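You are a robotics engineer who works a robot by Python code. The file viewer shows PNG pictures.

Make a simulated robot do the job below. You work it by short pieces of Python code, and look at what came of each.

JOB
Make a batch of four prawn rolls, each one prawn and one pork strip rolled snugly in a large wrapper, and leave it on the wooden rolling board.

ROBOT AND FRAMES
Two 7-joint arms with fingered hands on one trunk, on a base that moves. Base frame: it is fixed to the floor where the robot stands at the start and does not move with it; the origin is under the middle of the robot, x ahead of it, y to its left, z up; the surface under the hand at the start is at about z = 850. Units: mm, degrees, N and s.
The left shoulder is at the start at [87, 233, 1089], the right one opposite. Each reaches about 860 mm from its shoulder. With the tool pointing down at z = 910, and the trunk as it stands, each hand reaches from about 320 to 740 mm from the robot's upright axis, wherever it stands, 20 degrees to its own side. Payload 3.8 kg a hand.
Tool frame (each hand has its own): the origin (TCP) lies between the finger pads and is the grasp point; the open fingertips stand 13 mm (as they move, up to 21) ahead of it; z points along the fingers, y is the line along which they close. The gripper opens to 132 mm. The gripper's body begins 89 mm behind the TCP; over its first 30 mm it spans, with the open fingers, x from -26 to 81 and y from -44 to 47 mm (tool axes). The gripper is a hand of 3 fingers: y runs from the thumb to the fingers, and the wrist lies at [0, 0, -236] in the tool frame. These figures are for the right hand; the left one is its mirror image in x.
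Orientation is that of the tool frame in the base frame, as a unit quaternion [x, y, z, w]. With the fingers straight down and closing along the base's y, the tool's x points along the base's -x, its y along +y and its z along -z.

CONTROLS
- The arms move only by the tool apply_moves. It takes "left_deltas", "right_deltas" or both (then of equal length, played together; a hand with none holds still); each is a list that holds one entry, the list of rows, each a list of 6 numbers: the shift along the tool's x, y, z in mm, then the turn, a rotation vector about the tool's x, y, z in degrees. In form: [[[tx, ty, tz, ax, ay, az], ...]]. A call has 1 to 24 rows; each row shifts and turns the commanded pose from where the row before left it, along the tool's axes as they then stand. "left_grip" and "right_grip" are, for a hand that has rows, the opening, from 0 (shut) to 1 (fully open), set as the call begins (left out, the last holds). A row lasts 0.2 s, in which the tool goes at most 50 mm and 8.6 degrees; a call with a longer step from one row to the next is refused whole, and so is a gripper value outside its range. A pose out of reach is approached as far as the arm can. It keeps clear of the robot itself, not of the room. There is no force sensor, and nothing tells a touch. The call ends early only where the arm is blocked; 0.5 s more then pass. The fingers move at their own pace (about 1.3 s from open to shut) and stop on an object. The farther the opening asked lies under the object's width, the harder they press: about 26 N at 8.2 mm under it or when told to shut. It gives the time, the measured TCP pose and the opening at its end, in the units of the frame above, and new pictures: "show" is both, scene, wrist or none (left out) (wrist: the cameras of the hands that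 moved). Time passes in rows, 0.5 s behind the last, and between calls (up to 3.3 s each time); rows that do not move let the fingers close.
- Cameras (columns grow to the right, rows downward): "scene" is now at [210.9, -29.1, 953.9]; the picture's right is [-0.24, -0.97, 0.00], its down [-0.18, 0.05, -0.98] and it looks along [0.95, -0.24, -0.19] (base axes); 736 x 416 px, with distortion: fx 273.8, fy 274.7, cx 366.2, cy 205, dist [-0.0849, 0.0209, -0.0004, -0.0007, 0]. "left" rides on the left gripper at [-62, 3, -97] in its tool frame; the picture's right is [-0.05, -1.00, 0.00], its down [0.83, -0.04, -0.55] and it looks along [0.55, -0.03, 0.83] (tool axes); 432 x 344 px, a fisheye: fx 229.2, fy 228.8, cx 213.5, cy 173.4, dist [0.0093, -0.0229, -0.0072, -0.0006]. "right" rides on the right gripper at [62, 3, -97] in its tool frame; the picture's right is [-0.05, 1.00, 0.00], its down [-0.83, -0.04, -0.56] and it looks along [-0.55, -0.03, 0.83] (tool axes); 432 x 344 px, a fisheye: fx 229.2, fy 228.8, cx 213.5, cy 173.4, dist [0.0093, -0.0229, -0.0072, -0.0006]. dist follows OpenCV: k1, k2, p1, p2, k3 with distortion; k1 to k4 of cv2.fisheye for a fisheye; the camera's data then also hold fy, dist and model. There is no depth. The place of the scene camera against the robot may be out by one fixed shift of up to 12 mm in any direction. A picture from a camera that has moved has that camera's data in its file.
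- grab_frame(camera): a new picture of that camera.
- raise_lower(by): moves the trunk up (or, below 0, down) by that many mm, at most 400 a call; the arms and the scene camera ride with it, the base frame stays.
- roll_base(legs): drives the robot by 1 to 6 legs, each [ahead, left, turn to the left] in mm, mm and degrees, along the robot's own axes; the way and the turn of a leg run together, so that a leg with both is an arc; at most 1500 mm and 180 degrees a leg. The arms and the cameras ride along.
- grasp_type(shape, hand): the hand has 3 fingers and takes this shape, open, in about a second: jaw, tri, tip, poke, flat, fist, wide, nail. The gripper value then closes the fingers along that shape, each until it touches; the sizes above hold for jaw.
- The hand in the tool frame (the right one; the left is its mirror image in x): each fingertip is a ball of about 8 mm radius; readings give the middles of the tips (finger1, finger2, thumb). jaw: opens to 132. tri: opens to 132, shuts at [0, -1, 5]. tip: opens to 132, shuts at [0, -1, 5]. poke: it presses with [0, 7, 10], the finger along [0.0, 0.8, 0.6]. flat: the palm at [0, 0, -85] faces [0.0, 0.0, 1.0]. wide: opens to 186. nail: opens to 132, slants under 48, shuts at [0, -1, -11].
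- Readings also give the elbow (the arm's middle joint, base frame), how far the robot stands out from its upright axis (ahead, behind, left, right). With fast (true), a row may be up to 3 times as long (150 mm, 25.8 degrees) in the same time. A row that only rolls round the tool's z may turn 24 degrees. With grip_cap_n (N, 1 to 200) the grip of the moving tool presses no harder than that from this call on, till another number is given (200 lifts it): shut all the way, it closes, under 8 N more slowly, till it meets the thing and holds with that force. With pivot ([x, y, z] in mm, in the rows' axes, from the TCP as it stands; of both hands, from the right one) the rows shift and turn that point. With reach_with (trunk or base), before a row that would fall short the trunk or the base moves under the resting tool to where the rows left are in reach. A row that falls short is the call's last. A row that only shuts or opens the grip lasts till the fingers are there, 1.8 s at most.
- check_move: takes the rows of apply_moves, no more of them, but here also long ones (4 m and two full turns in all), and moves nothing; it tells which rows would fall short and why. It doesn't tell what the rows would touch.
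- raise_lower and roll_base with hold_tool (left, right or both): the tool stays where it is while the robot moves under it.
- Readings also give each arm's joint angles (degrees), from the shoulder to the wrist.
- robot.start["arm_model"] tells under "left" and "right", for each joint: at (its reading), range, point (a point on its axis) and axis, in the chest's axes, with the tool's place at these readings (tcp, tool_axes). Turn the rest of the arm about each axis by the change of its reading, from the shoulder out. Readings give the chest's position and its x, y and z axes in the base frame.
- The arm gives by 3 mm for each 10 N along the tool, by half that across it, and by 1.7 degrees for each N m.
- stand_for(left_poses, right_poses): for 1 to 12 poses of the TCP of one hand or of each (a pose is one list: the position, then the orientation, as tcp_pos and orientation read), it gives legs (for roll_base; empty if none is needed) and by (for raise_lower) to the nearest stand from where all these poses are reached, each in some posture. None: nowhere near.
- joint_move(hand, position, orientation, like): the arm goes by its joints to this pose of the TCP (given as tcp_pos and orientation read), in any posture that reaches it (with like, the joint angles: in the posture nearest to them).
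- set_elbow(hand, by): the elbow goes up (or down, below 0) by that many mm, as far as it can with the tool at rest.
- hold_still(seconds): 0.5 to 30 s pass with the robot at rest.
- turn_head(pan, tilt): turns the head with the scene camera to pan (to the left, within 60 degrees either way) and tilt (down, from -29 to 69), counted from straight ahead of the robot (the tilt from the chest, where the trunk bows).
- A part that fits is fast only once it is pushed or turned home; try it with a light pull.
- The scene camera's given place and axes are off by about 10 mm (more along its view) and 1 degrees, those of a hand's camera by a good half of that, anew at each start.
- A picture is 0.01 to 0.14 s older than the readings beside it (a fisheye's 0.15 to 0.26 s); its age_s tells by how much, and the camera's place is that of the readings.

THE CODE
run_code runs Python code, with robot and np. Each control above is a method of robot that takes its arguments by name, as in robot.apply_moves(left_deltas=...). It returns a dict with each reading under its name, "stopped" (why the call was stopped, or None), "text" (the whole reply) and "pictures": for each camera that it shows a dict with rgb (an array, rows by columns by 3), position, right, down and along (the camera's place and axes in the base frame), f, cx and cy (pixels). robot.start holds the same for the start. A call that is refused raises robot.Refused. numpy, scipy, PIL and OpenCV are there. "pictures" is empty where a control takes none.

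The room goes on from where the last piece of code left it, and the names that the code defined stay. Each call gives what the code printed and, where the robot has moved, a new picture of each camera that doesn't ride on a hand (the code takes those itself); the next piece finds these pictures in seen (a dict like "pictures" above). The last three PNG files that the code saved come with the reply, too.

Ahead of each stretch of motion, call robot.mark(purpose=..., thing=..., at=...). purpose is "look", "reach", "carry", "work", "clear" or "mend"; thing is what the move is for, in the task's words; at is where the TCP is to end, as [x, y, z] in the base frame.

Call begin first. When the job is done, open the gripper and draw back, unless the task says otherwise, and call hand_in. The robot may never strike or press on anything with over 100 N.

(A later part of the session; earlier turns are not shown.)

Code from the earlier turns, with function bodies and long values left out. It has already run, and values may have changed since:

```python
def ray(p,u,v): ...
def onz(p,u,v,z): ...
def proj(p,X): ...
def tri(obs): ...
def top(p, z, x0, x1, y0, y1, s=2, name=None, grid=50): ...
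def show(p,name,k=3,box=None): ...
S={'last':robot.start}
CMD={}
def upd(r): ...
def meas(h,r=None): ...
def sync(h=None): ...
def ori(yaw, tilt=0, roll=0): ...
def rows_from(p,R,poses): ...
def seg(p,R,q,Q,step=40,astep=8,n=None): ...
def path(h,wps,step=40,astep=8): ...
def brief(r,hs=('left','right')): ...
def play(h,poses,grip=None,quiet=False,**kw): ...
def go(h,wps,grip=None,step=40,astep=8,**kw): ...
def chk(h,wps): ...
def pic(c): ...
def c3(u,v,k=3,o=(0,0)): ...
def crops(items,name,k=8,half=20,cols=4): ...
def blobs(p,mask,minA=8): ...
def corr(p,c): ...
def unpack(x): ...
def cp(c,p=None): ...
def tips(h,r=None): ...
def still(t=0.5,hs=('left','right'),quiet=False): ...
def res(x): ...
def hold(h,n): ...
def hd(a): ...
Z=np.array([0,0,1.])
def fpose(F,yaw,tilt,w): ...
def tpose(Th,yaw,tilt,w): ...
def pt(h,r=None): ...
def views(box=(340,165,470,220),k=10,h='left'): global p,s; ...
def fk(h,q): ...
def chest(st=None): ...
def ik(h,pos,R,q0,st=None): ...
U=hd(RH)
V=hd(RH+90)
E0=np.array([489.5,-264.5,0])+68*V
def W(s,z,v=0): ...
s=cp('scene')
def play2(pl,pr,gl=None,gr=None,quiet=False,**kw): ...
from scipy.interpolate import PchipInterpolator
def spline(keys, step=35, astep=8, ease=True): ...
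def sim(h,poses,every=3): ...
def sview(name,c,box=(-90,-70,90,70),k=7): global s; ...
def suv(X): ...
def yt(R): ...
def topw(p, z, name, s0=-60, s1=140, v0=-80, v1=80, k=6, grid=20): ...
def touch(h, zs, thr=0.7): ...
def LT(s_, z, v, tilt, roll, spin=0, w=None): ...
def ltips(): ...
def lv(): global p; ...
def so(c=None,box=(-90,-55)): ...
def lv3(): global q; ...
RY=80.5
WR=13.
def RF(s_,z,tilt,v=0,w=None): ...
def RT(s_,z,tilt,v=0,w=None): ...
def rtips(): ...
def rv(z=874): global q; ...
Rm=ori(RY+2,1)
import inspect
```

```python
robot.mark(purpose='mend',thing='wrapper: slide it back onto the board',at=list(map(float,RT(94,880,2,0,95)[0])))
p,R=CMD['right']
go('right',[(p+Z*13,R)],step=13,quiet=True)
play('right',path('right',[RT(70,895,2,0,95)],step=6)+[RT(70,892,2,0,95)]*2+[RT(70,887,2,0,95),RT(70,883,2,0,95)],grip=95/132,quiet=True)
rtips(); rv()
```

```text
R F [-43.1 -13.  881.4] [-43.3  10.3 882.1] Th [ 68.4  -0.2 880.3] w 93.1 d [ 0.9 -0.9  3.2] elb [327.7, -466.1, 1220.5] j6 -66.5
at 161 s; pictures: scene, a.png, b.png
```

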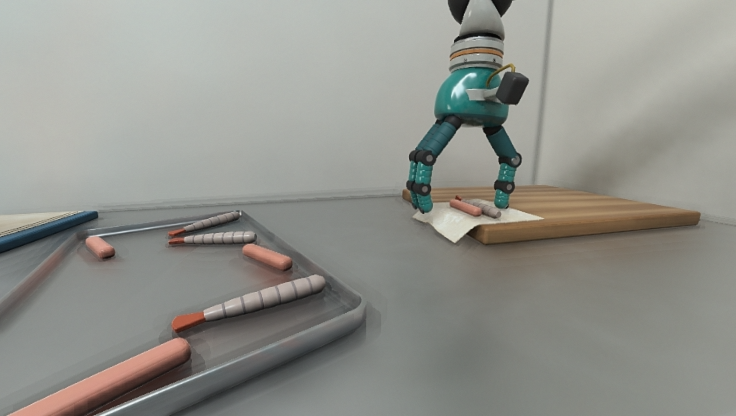

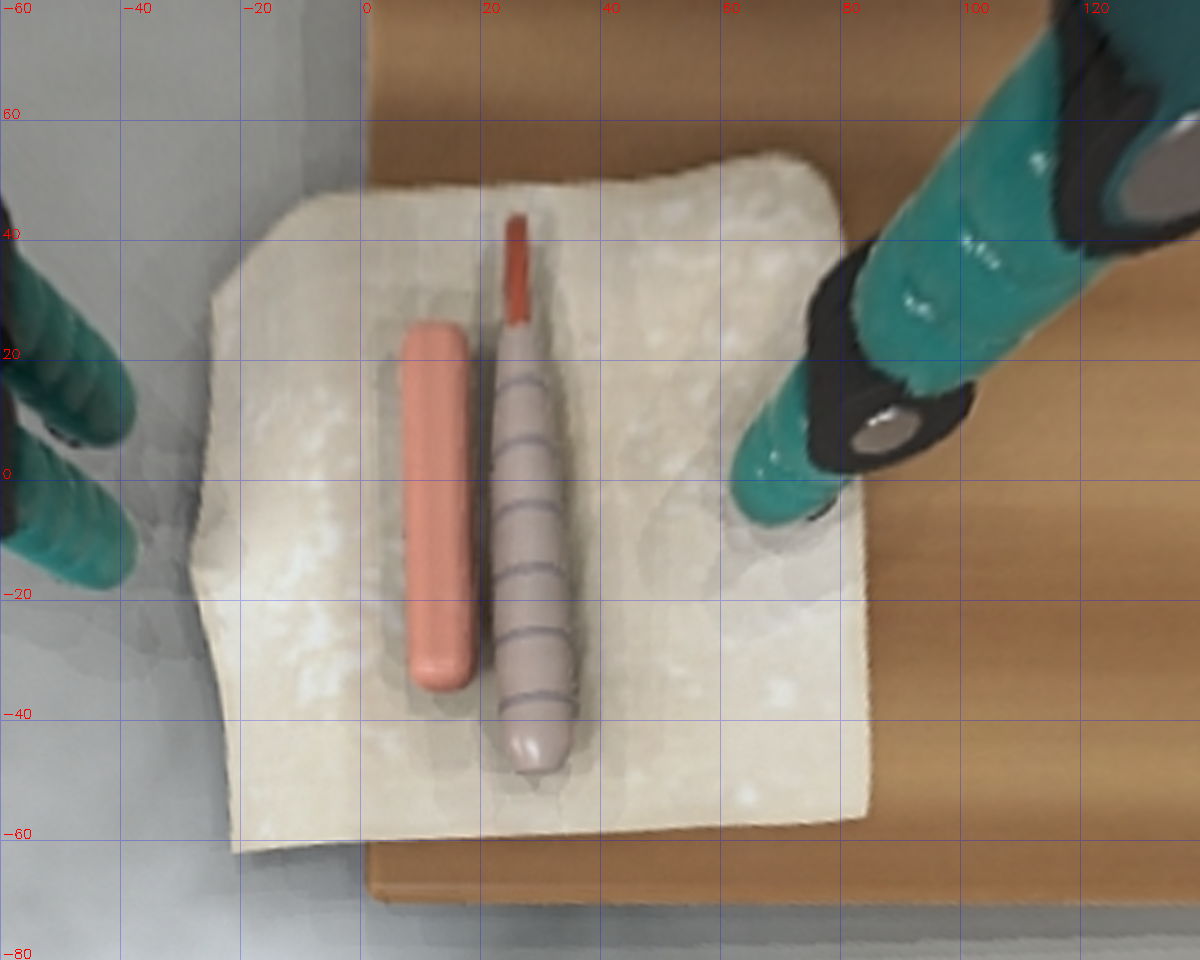

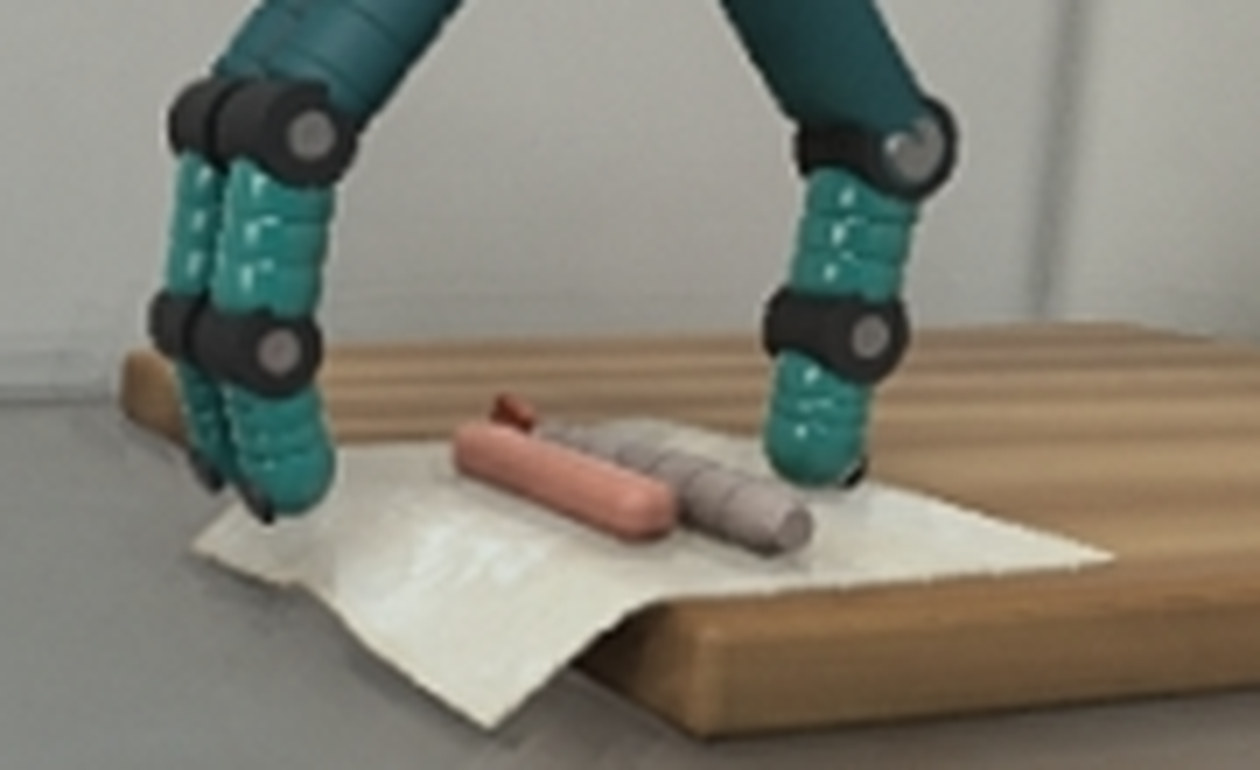

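```python
p,R=CMD['right']
go('right',[(p-Z*2.0,R)],step=1.0,quiet=True); rtips()
p,R=CMD['right']
go('right',[(p+U*8,R)],step=3,quiet=True); rtips(); rv()
```

```text
R F [-43.8 -12.8 880.4] [-44.   10.5 881.1] Th [ 69.3  -0.6 879. ] w 93.2 d [ 0.7 -1.6  2.2] elb [329.2, -465.3, 1224.3] j6 -66.4
   R F [-36.2 -11.4 882.4] [-36.3  11.9 883. ] Th [ 75.7   0.7 879.5] w 95.8 d [-0.8 -1.7  0.1] elb [324.0, -469.1, 1222.7] j6 -67.0
at 163 s; pictures: scene, a.png, b.png
```

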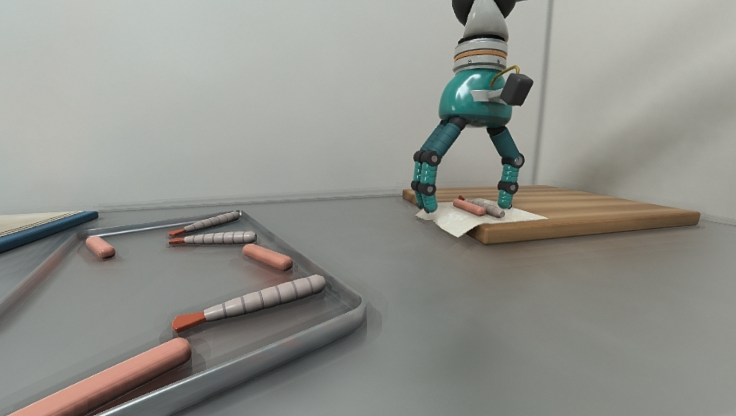

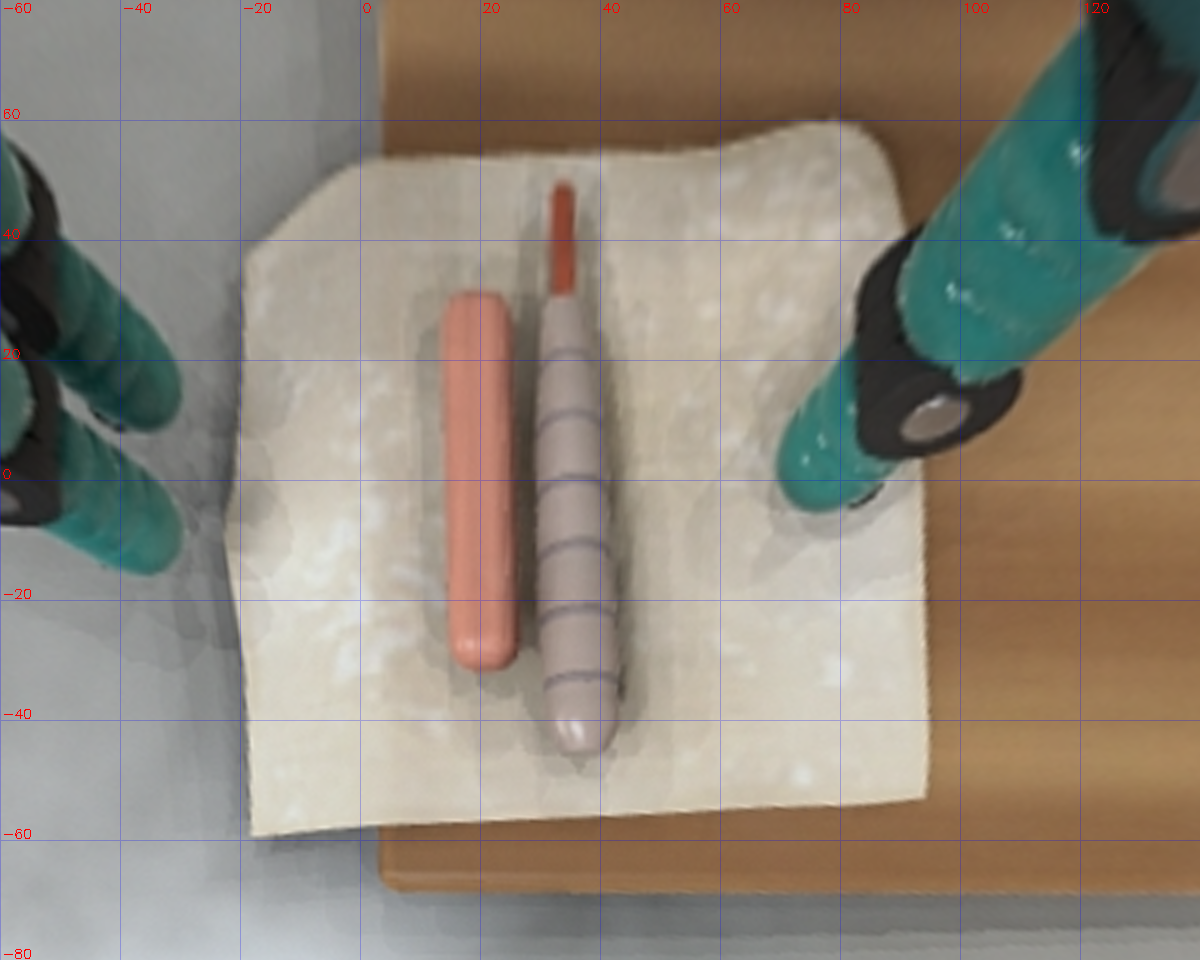

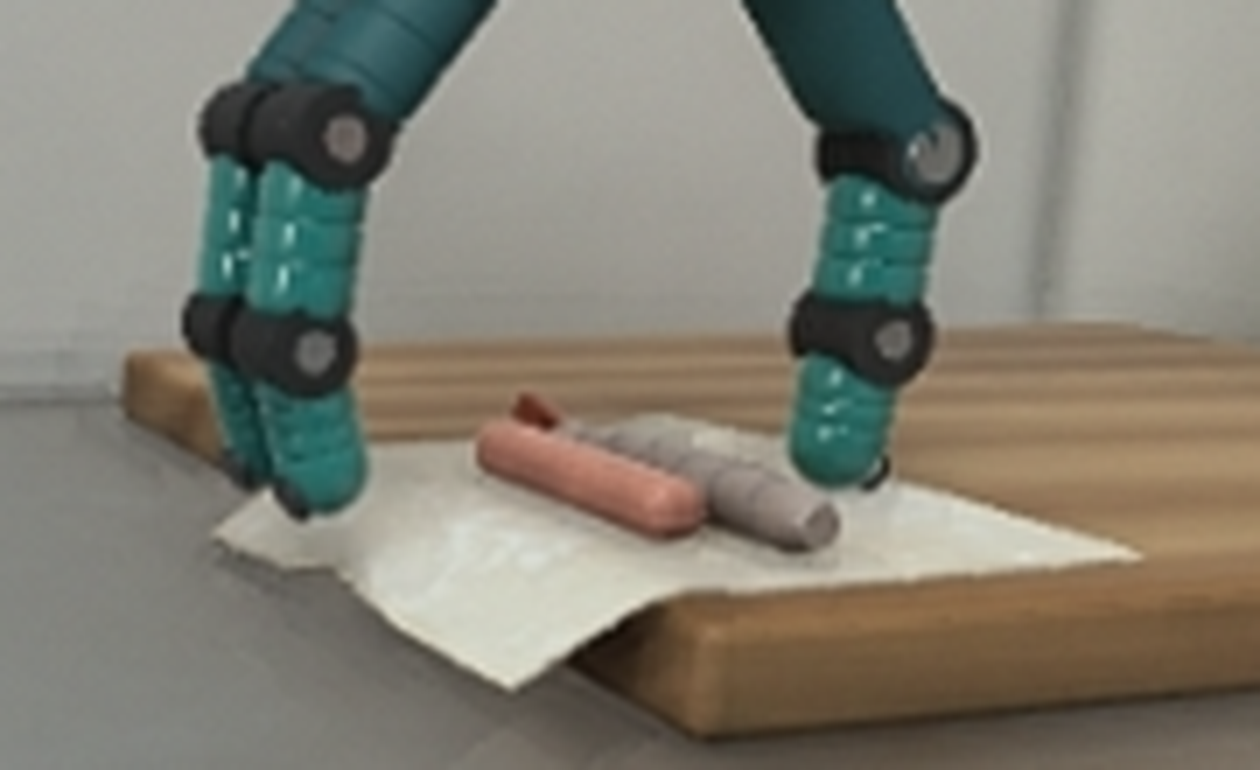

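```python
p,R=CMD['right']
go('right',[(p+U*15+Z*0.3,R)],step=3,quiet=True); rtips(); rv()
```

```text
R F [-18.9 -11.8 880.8] [-19.   11.5 881.5] Th [ 94.    0.2 878.9] w 95.4 d [-0.   0.5  2.1] elb [312.1, -473.3, 1223.2] j6 -67.0
at 164 s; pictures: scene, a.png, b.png
```

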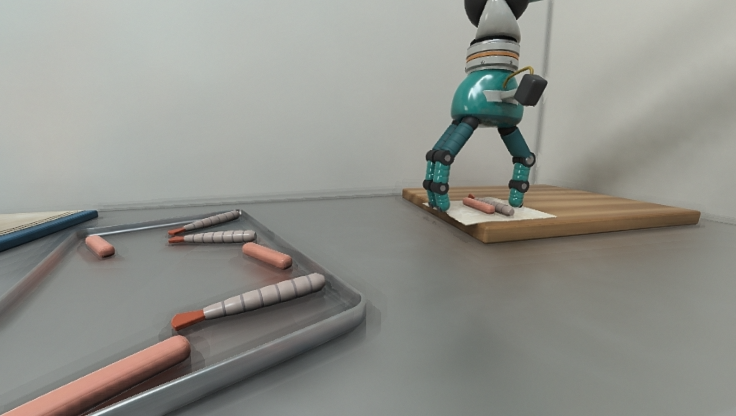

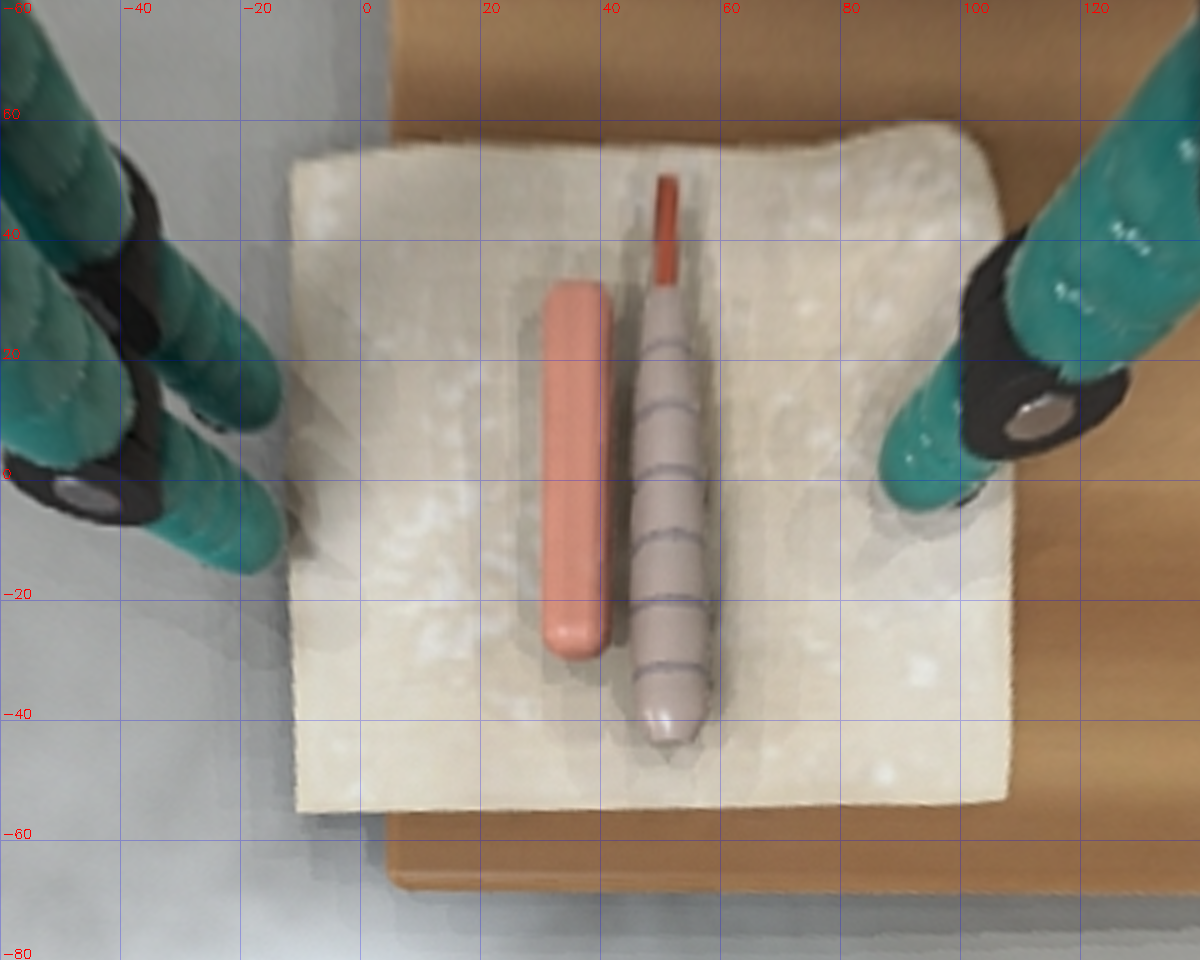

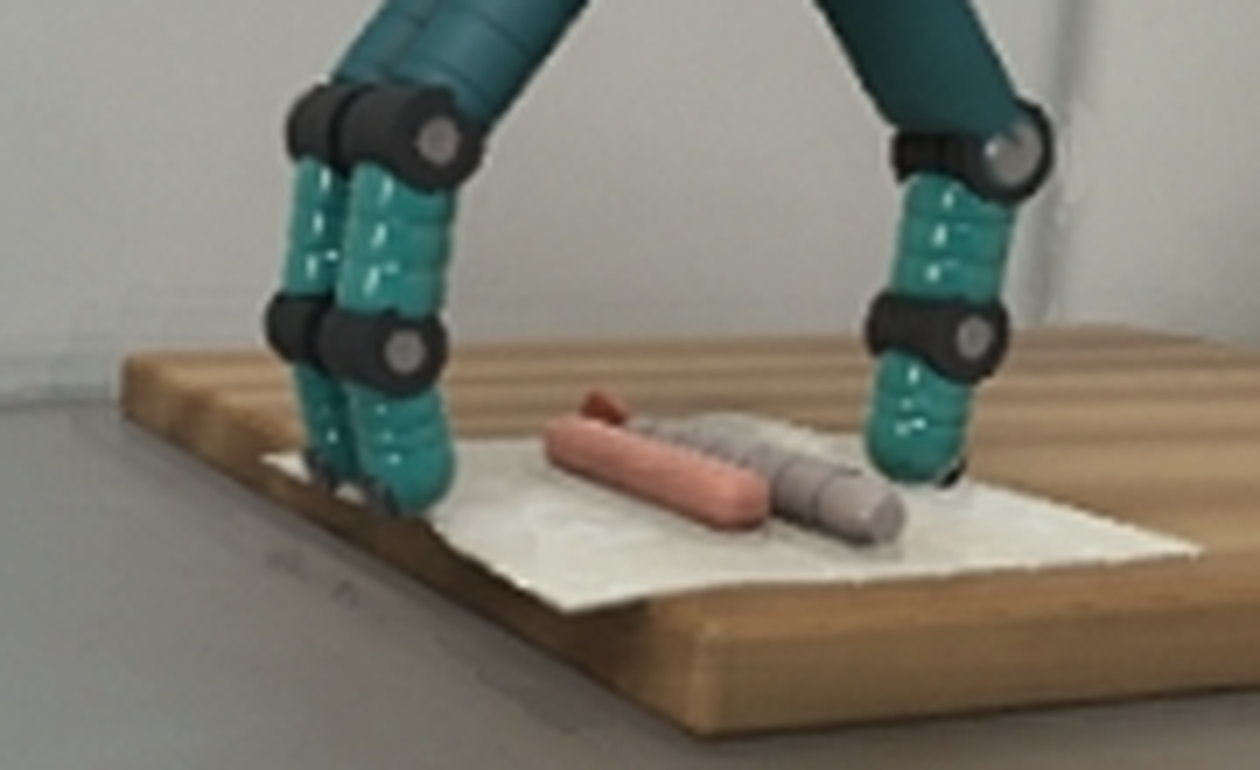

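```python
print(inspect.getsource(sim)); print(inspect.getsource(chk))
am=robot.start['arm_model']['right']; print(type(am), [ (j['range']) for j in am['joints']] if isinstance(am,dict) and 'joints' in am else am)
poses=[RF(-30,895,t) for t in (-5,-15,-25,-35,-45)]+[RF(-26,861,-47),RF(-16,861,-47),RF(-4,893,-47),RF(34,897,-40),RF(40,893,-20),RF(42,892,0),RF(44,891,21),RF(50,891,40)]
print(sim('right',poses))
show(cp('right'),'a.png',6,(60,170,220,290))
```

```text
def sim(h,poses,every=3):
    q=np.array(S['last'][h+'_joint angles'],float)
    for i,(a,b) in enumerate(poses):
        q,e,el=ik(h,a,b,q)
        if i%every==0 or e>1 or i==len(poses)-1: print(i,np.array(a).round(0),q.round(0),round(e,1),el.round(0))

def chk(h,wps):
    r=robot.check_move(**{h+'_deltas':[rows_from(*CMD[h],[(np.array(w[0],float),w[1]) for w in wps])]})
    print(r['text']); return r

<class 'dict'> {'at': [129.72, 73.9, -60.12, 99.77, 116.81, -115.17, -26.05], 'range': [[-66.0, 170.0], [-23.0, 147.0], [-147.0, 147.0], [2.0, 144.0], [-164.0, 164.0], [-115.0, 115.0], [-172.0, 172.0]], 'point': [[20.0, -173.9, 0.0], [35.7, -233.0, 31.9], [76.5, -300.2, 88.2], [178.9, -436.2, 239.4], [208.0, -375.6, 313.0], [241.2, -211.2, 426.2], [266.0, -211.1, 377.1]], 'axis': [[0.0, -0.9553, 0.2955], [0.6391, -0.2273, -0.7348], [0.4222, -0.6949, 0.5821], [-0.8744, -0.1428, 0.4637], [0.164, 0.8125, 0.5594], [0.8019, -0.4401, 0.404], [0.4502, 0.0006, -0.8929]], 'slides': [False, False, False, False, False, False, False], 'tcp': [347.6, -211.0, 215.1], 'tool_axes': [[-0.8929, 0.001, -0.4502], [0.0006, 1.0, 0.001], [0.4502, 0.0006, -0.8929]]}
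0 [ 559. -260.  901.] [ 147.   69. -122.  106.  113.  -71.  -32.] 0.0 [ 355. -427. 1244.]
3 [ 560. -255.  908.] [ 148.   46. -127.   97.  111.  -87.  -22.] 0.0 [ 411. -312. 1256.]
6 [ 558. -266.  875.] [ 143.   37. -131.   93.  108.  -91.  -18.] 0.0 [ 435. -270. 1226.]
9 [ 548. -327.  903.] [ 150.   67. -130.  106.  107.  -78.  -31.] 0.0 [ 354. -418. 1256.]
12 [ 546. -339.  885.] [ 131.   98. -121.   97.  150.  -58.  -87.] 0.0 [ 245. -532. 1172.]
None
at 164 s; pictures: a.png
```

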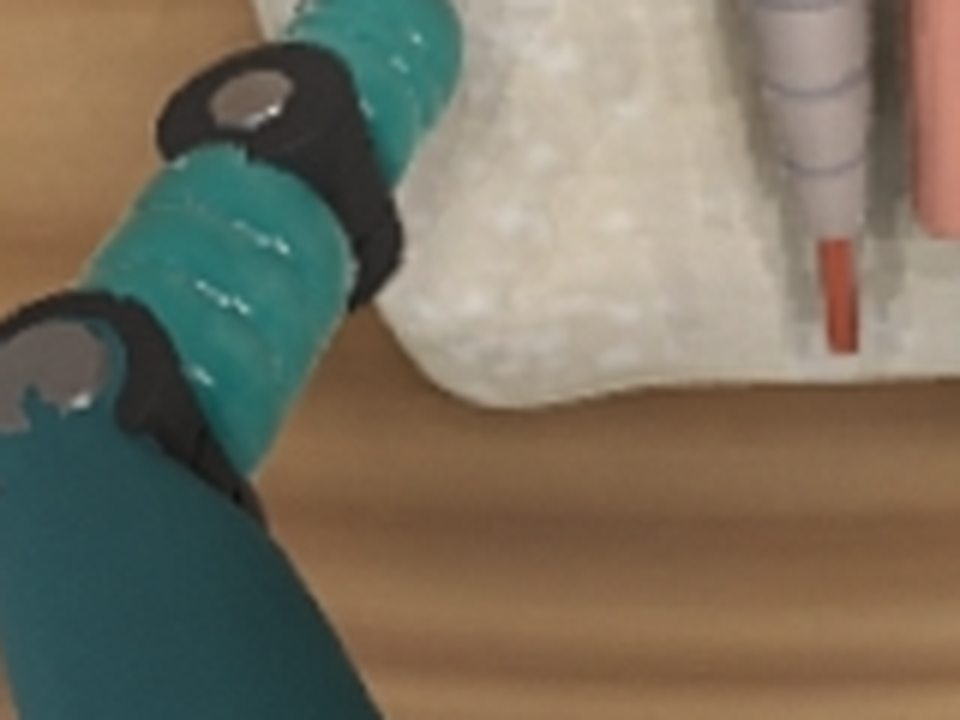

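```python
def fkeys(keys,w=None,step=6,astep=6,v=0,ease=True,yaw=None):
    # keys: s,z,tilt of the two fingertips' middle -> tool poses
    K=np.array(keys,float); d=np.maximum(np.linalg.norm(np.diff(K[:,:2],axis=0),axis=1)/step,np.abs(np.diff(K[:,2]))/astep)
    f=PchipInterpolator(np.r_[0,np.cumsum(d+1e-6)],K); T_=np.linspace(0,np.sum(d+1e-6),600); Q=f(T_)
    dd=np.maximum(np.linalg.norm(np.diff(Q[:,:2],axis=0),axis=1)/step,np.abs(np.diff(Q[:,2]))/astep); L=np.r_[0,np.cumsum(dd+1e-9)]
    if ease and L[-1]>2.5: n=int(np.ceil(L[-1]+1)); ww=np.ones(n); ww[0]=ww[-1]=0.5
    else: n=max(1,int(np.ceil(L[-1]-1e-3))); ww=np.ones(n)
    t=np.interp(np.cumsum(ww)/ww.sum()*L[-1],L,T_)
    return [fpose(W(k[0],k[1],v),RY if yaw is None else yaw,k[2],WR if w is None else w) for k in f(t)]
def fk_of(w=None):
    # commanded s,z,tilt of the fingers' middle
    p,R=CMD['right']; F=p+R.apply([0,8.3+(WR if w is None else w)/2,5]); y=R.apply([0,1,0]); a=suv(F)
    return [a[0],a[2],np.degrees(np.arcsin(y[2]))]
print(RY,WR)
robot.mark(purpose='reach',thing="wrapper's overhanging edge",at=list(map(float,RF(-26,863,-47)[0])))
p,R=CMD['right']
go('right',[(p+Z*18,R)],step=18,quiet=True)
k0=fk_of(); print(k0)
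play('right',fkeys([k0,(10,903,-12),(-14,896,-28),(-27,880,-42),(-28,866,-47)],step=14,astep=7),grip=13/132,quiet=True)
rtips(); rv()
```

```text
80.5 13.0
[np.float64(21.401737389389783), np.float64(900.5995349714761), np.float64(2.0000000000000004)]
   R F [-27.6 -13.6 868.2] [-27.8  10.6 867.4] Th [-10.6  -1.5 887.1] w 13.6 d [ 1.  -1.   0.9] elb [441.0, -273.4, 1216.6] j6 -95.1
at 167 s; pictures: scene, a.png, b.png
```

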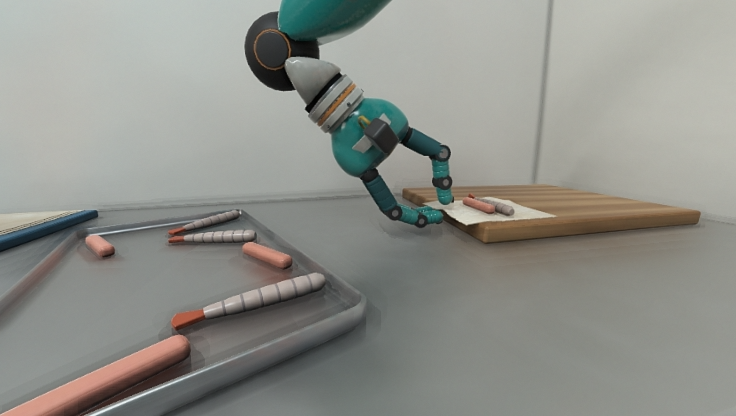

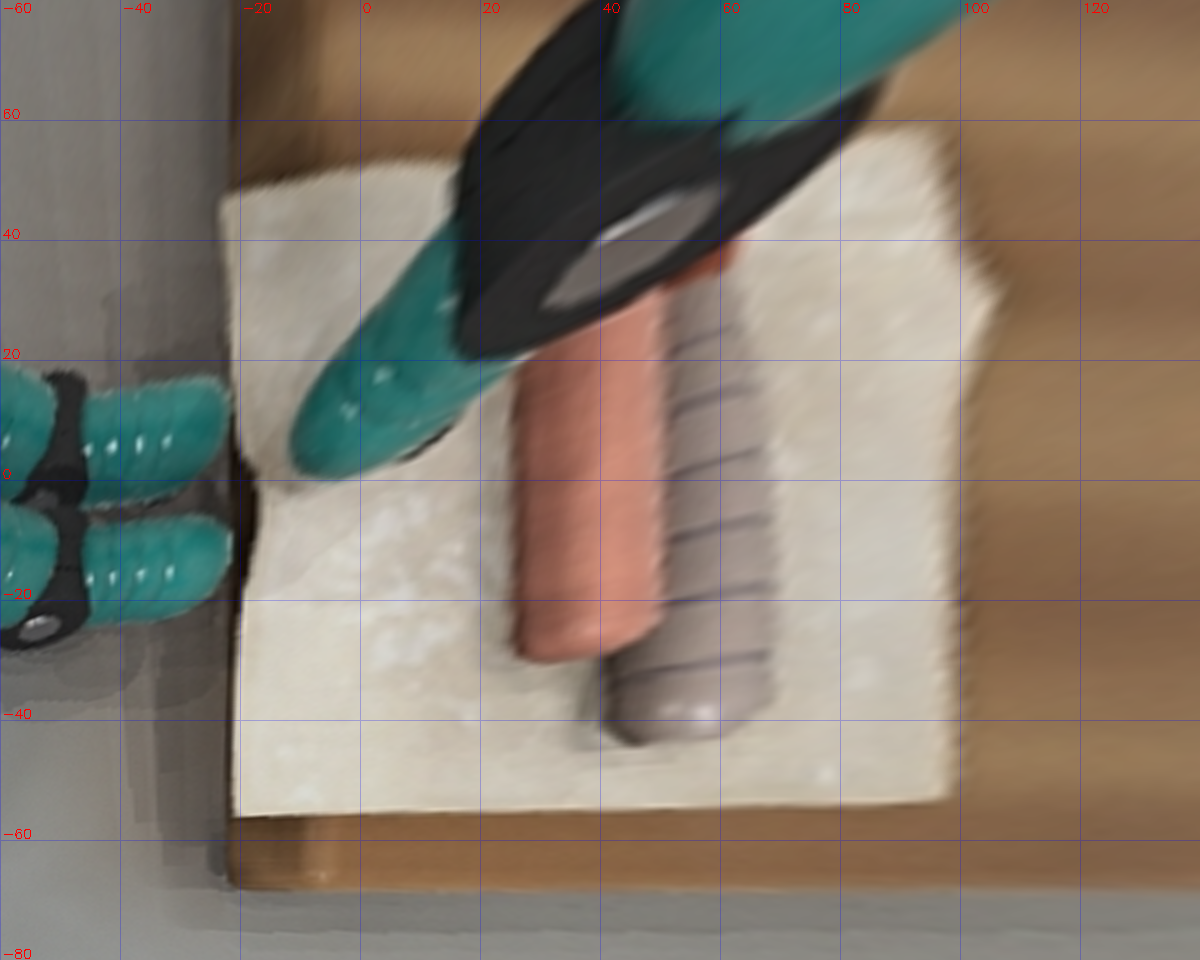

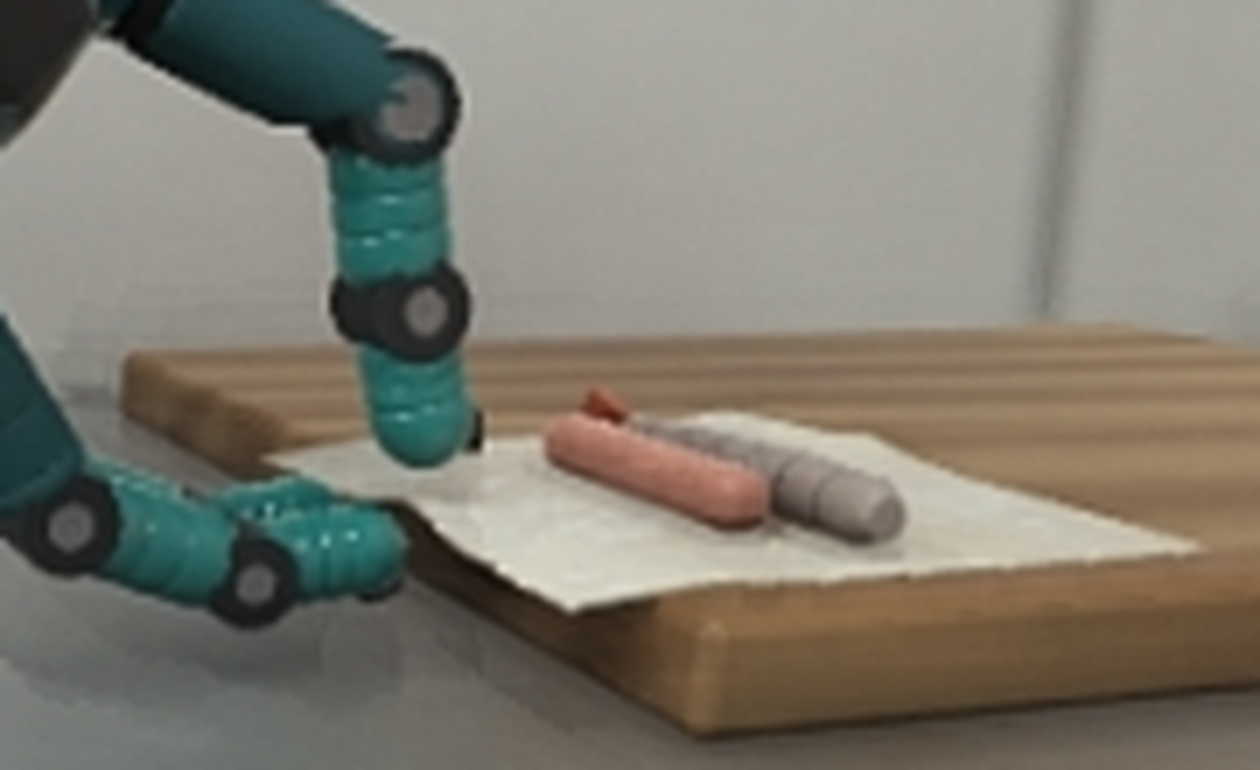

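```python
print(S['last']['right_fingertips'])
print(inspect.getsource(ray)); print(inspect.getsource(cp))
def onv(px,py,v,c=None,box=(-90,-55),k=7):
    o=so(c,box); d=ray(s,(o[0]+(px+0.5)/k-0.5,o[1]+(py+0.5)/k-0.5)); d=np.array(d).reshape(-1)[-3:]
    P0=np.array(s['position'],float); t=(v-(P0-E0)@V)/(d@V); return suv(P0+t*d)
for nm,px,py,v in [('knuckle',255,585,-21),('knuckle bottom',250,630,-17),('tip',372,548,-13.6),('flap corner',568,610,-55),('edge',440,540,-17),('ridge',400,500,-5),('board corner top',708,628,-68),('board corner bottom',708,738,-68),('thumb',422,425,-1.5)]:
    print(nm,onv(px,py,v))
```

```text
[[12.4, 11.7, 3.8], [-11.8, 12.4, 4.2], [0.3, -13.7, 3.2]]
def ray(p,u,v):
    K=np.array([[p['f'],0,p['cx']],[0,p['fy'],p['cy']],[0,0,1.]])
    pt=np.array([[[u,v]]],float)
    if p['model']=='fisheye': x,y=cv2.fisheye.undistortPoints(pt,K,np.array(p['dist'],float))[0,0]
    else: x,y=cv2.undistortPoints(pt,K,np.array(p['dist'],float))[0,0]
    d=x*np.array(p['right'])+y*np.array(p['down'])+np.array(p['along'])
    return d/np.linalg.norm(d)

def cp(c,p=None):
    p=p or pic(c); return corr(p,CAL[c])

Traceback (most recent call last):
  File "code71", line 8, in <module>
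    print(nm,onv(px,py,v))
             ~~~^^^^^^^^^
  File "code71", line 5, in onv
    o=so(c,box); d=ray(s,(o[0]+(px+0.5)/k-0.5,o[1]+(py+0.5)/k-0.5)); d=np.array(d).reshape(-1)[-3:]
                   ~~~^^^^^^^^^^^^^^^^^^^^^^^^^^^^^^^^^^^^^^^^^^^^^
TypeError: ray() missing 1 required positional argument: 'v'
at 167 s; pictures: none, as the robot has not moved
```

```python
def onv(px,py,v,c=None,box=(-90,-55),k=7):
    o=so(c,box); d=ray(s,o[0]+(px+0.5)/k-0.5,o[1]+(py+0.5)/k-0.5)
    P0=np.array(s['position'],float); t=(v-(P0-E0)@V)/(d@V); return suv(P0+t*d)
for nm,px,py,v in [('knuckle',255,585,-21),('knuckle bottom',250,630,-17),('tip',372,548,-13.6),('flap corner',568,610,-55),('edge',440,540,-17),('ridge',400,500,-5),('board corner top',708,628,-68),('board corner bottom',708,738,-68),('thumb',422,425,-1.5)]:
    print(nm,onv(px,py,v))
```

```text
knuckle [-50.7 -21.  864.6]
knuckle bottom [-49.5 -17.  855.8]
tip [-26.8 -13.6 867.6]
flap corner [-14.8 -55.  867.8]
edge [-16.2 -17.  869.2]
ridge [-17.8  -5.  873.4]
board corner top [  0.1 -68.  867.8]
board corner bottom [  2.  -68.  850.9]
thumb [-12.6  -1.5 885.7]
at 167 s; pictures: none, as the robot has not moved
```

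```python
FO=np.array([0,12.,4.]); EO=np.zeros(3)
def fset():
    global FO,EO
    FO=np.array(S['last']['right_fingertips'])[:2].mean(0); FO[0]=0
    p,R=CMD['right']; m,Rm=meas('right'); EO=(p+R.apply(FO))-(m+Rm.apply(FO))
def fk_of():
    p,R=CMD['right']; F=p+R.apply(FO)-EO; y=R.apply([0,1,0]); a=suv(F)
    return [a[0],a[2],np.degrees(np.arcsin(y[2]))]
def fkeys(keys,step=6,astep=6,v=0,ease=True,yaw=None):
    K=np.array(keys,float); d=np.maximum(np.linalg.norm(np.diff(K[:,:2],axis=0),axis=1)/step,np.abs(np.diff(K[:,2]))/astep)
    f=PchipInterpolator(np.r_[0,np.cumsum(d+1e-6)],K); T_=np.linspace(0,np.sum(d+1e-6),600); Q=f(T_)
    dd=np.maximum(np.linalg.norm(np.diff(Q[:,:2],axis=0),axis=1)/step,np.abs(np.diff(Q[:,2]))/astep); L=np.r_[0,np.cumsum(dd+1e-9)]
    if ease and L[-1]>2.5: n=int(np.ceil(L[-1]+1)); ww=np.ones(n); ww[0]=ww[-1]=0.5
    else: n=max(1,int(np.ceil(L[-1]-1e-3))); ww=np.ones(n)
    t=np.interp(np.cumsum(ww)/ww.sum()*L[-1],L,T_); out=[]
    for k in f(t):
        R=ori(RY if yaw is None else yaw,k[2]); out.append((W(k[0],k[1],v)+EO-R.apply(FO),R))
    return out
def fgo(keys,grip=None,step=5,astep=6,v=0,pic_=True,**kw):
    play('right',fkeys([fk_of()]+list(keys),step,astep,v),grip,quiet=True,**kw); rtips()
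    if pic_: rv()
fset(); print(FO,EO,fk_of())
EO=EO*0.5
robot.mark(purpose='work',thing='wrapper: fold the flap over the pork and prawn',at=list(map(float,W(45,900))))
fgo([(-25,862.5,-44),(-17,862,-43)],step=4)
```

```text
[ 0.  12.1  4. ] [ 1.  -1.   0.9] [np.float64(-27.68931440545604), np.float64(867.7869906960699), np.float64(-47.0)]
   R F [-18.4 -12.2 859.2] [-18.3  11.8 859.7] Th [  2.2  -0.3 879.4] w 12.4 d [ 0.4 -1.4  1.2] elb [434.4, -297.9, 1215.1] j6 -92.0
at 168 s; pictures: scene, a.png, b.png
```

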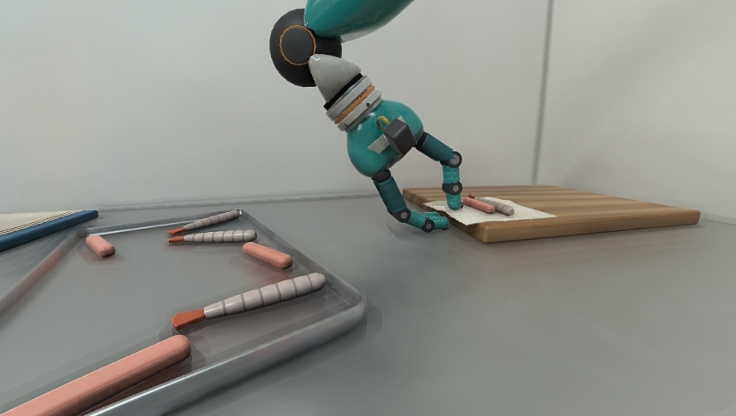

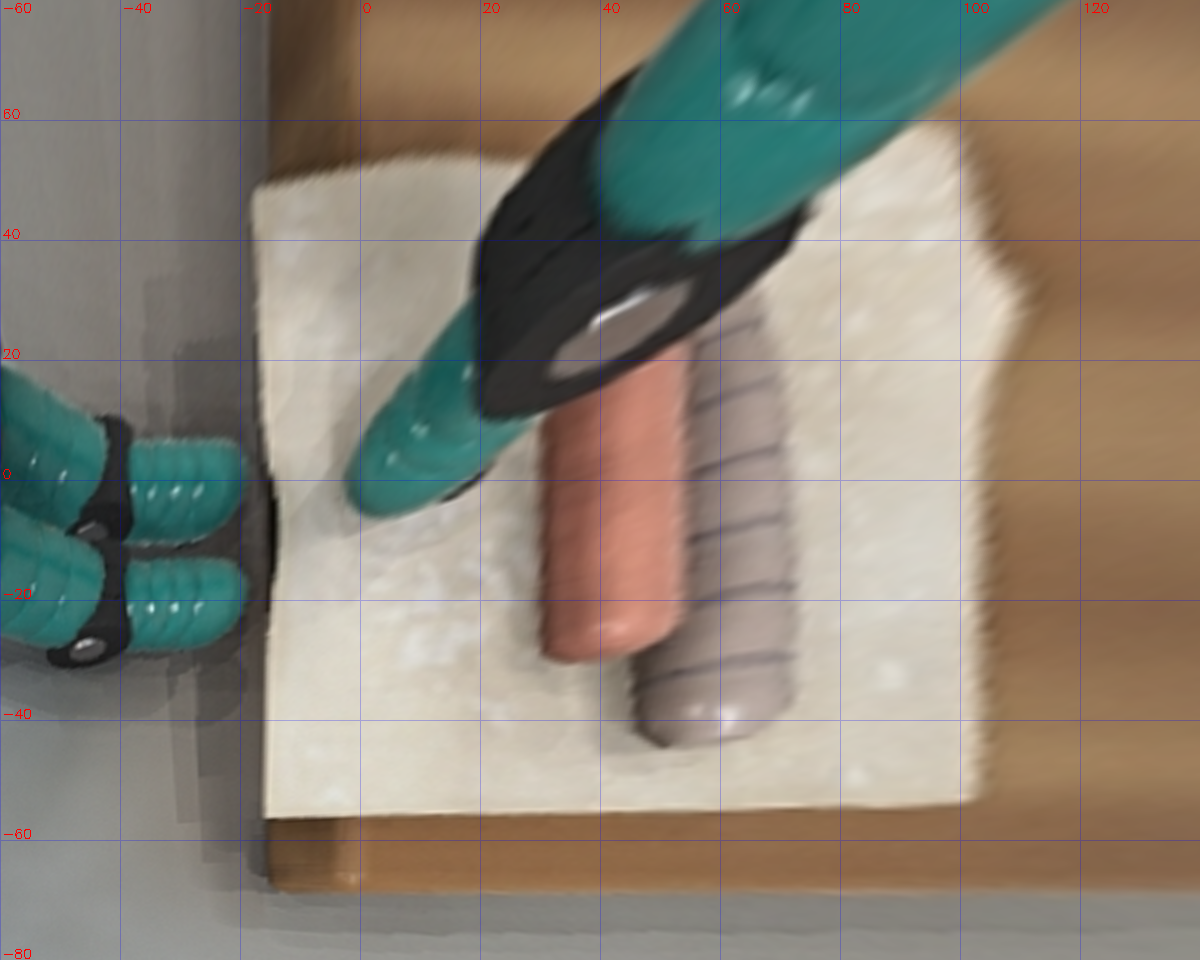

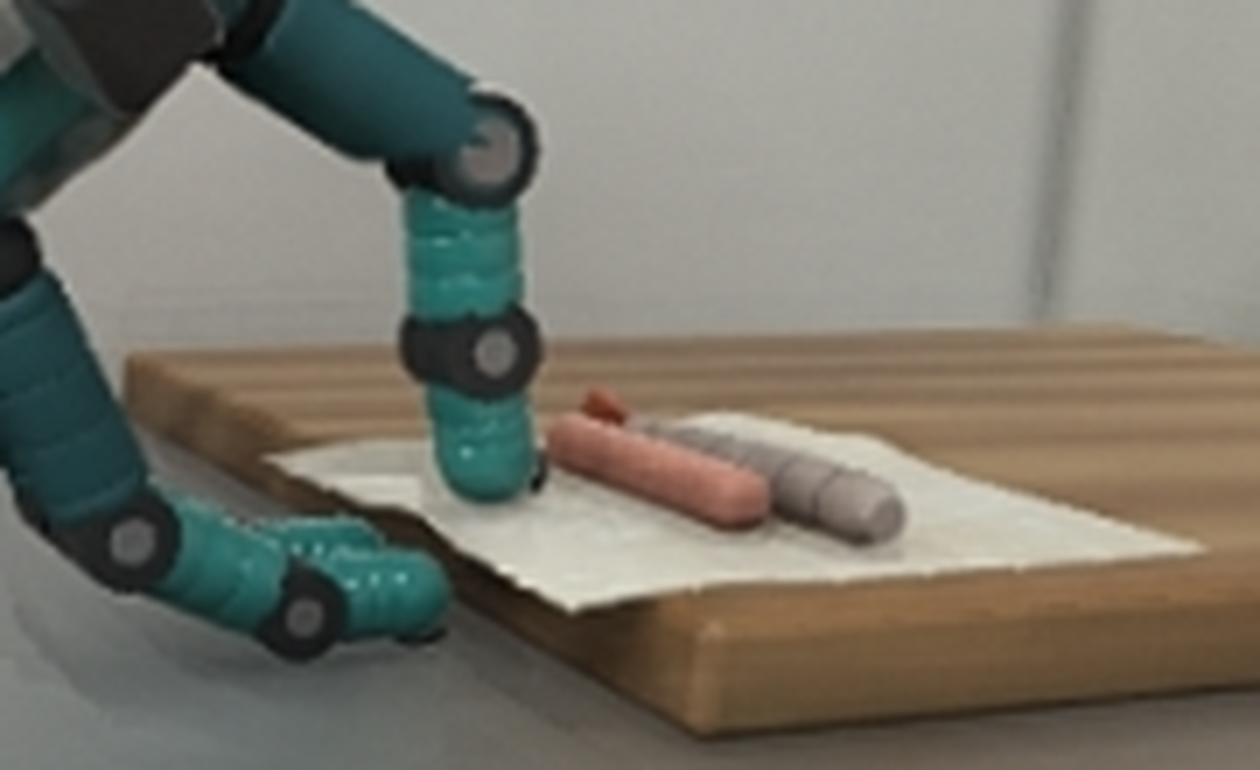

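```python
fset(); print(FO,EO,fk_of())
fgo([(-14,860.5,-43),(-10,861.5,-43),(-9,870,-43),(-5,881,-43),(3,890,-43)],step=4)
```

```text
[ 0.  13.7  5.1] [ 0.4 -1.4  1.2] [np.float64(-18.356843970821977), np.float64(859.4151841182227), np.float64(-43.00000000000001)]
   R F [  2.8 -11.  886.7] [  2.7  12.3 886.7] Th [ 24.    0.9 908.3] w 13.5 d [-0.2 -0.8  3.7] elb [420.5, -312.8, 1237.0] j6 -93.2
at 171 s; pictures: scene, a.png, b.png
```

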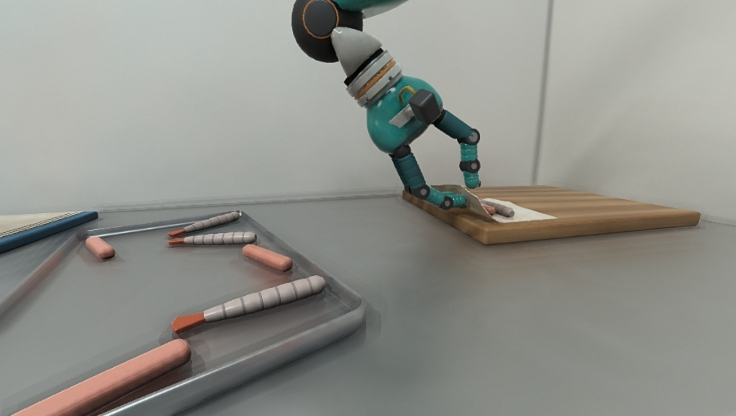

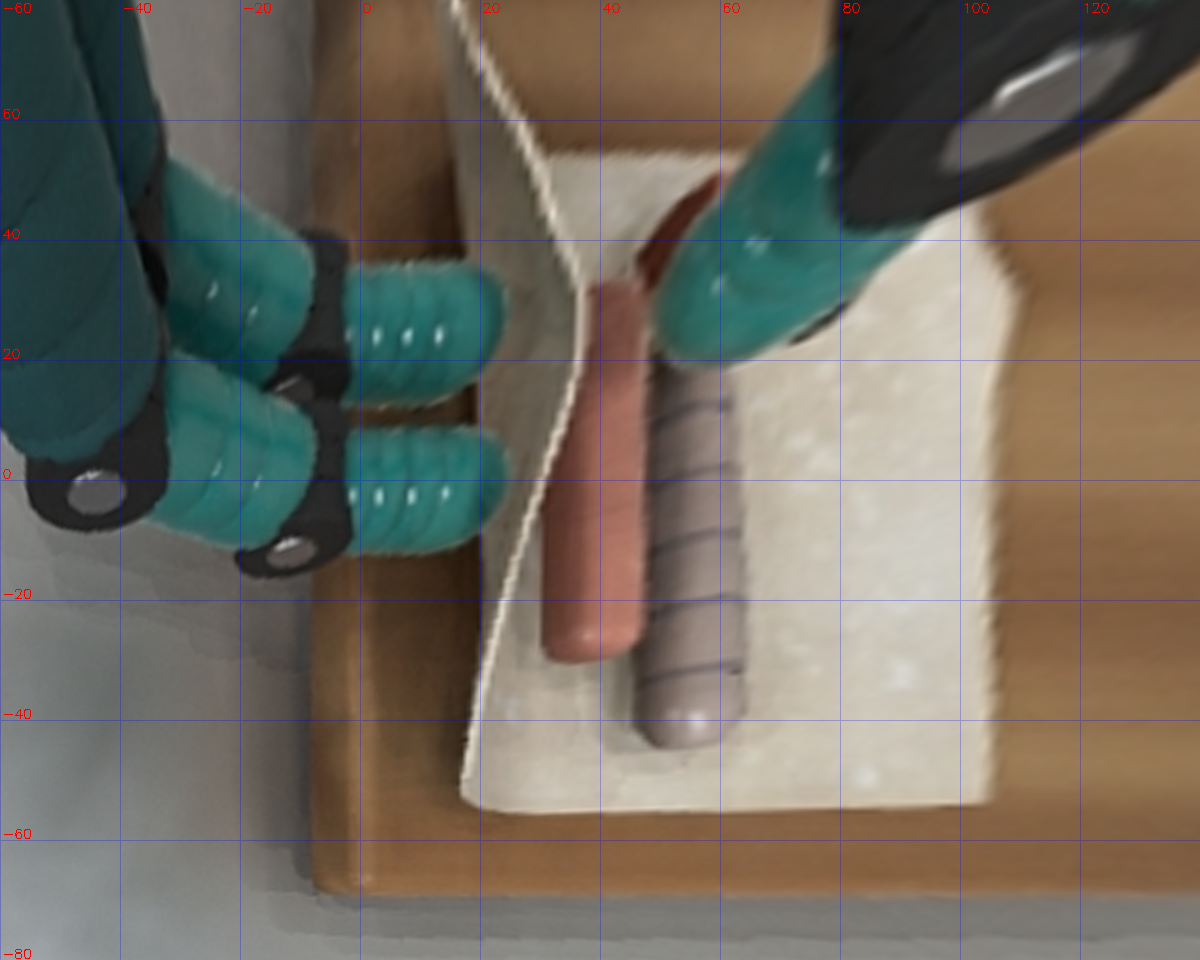

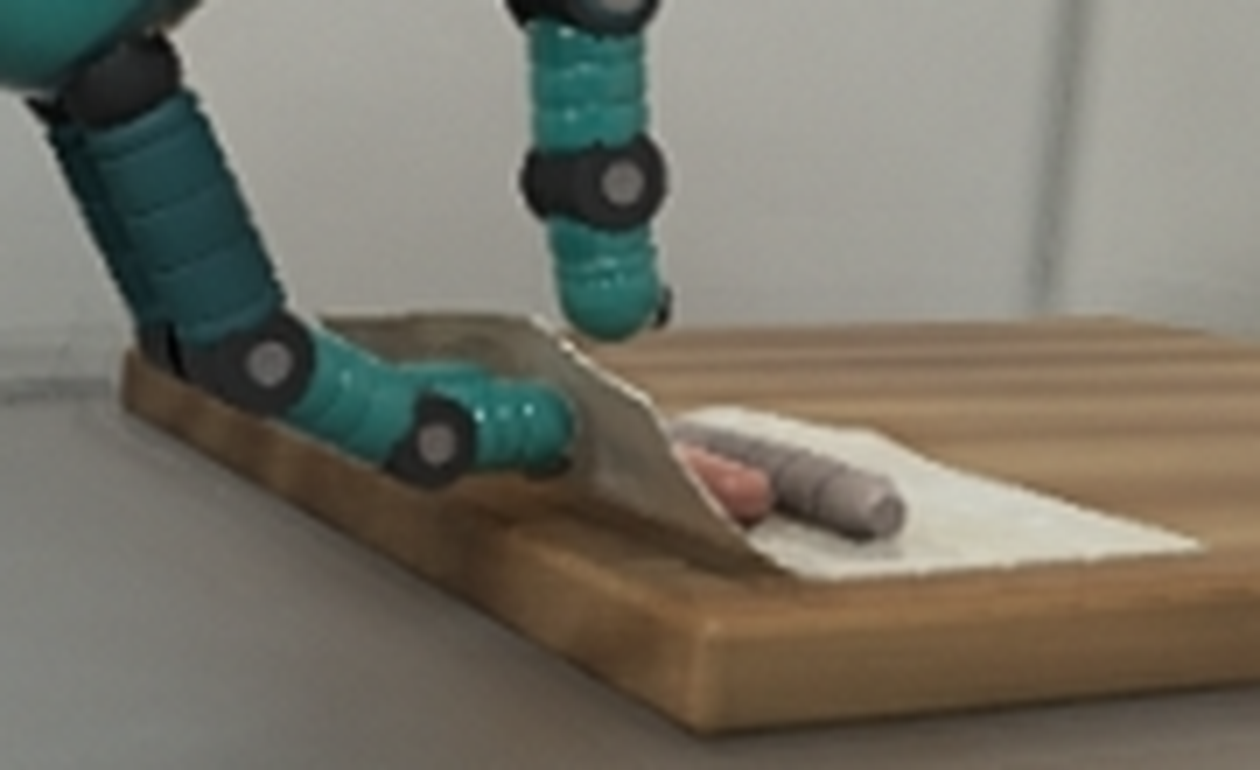

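```python
fset(); print(FO,EO,fk_of()); EO=np.array([0,-0.8,2.5])
k0=fk_of(); k0=[3,887,-43]
FO=np.array([0,20.3,5.])
play('right',fkeys([k0,(10,893,-43),(19,896,-42),(28,895.5,-40),(33,894,-38)],step=4),grip=24/132,quiet=True); rtips(); rv(878)
```

```text
[ 0.  14.7  5.2] [-0.1 -0.9  3.7] [np.float64(2.725824690508634), np.float64(886.7268095314249), np.float64(-43.00000000000001)]
   R F [ 34.7 -11.7 893. ] [ 33.2  12.7 893.7] Th [ 66.2   0.3 919.5] w 23.8 d [-0.4  0.2  3.2] elb [395.7, -370.0, 1238.2] j6 -92.9
at 174 s; pictures: scene, a.png, b.png
```

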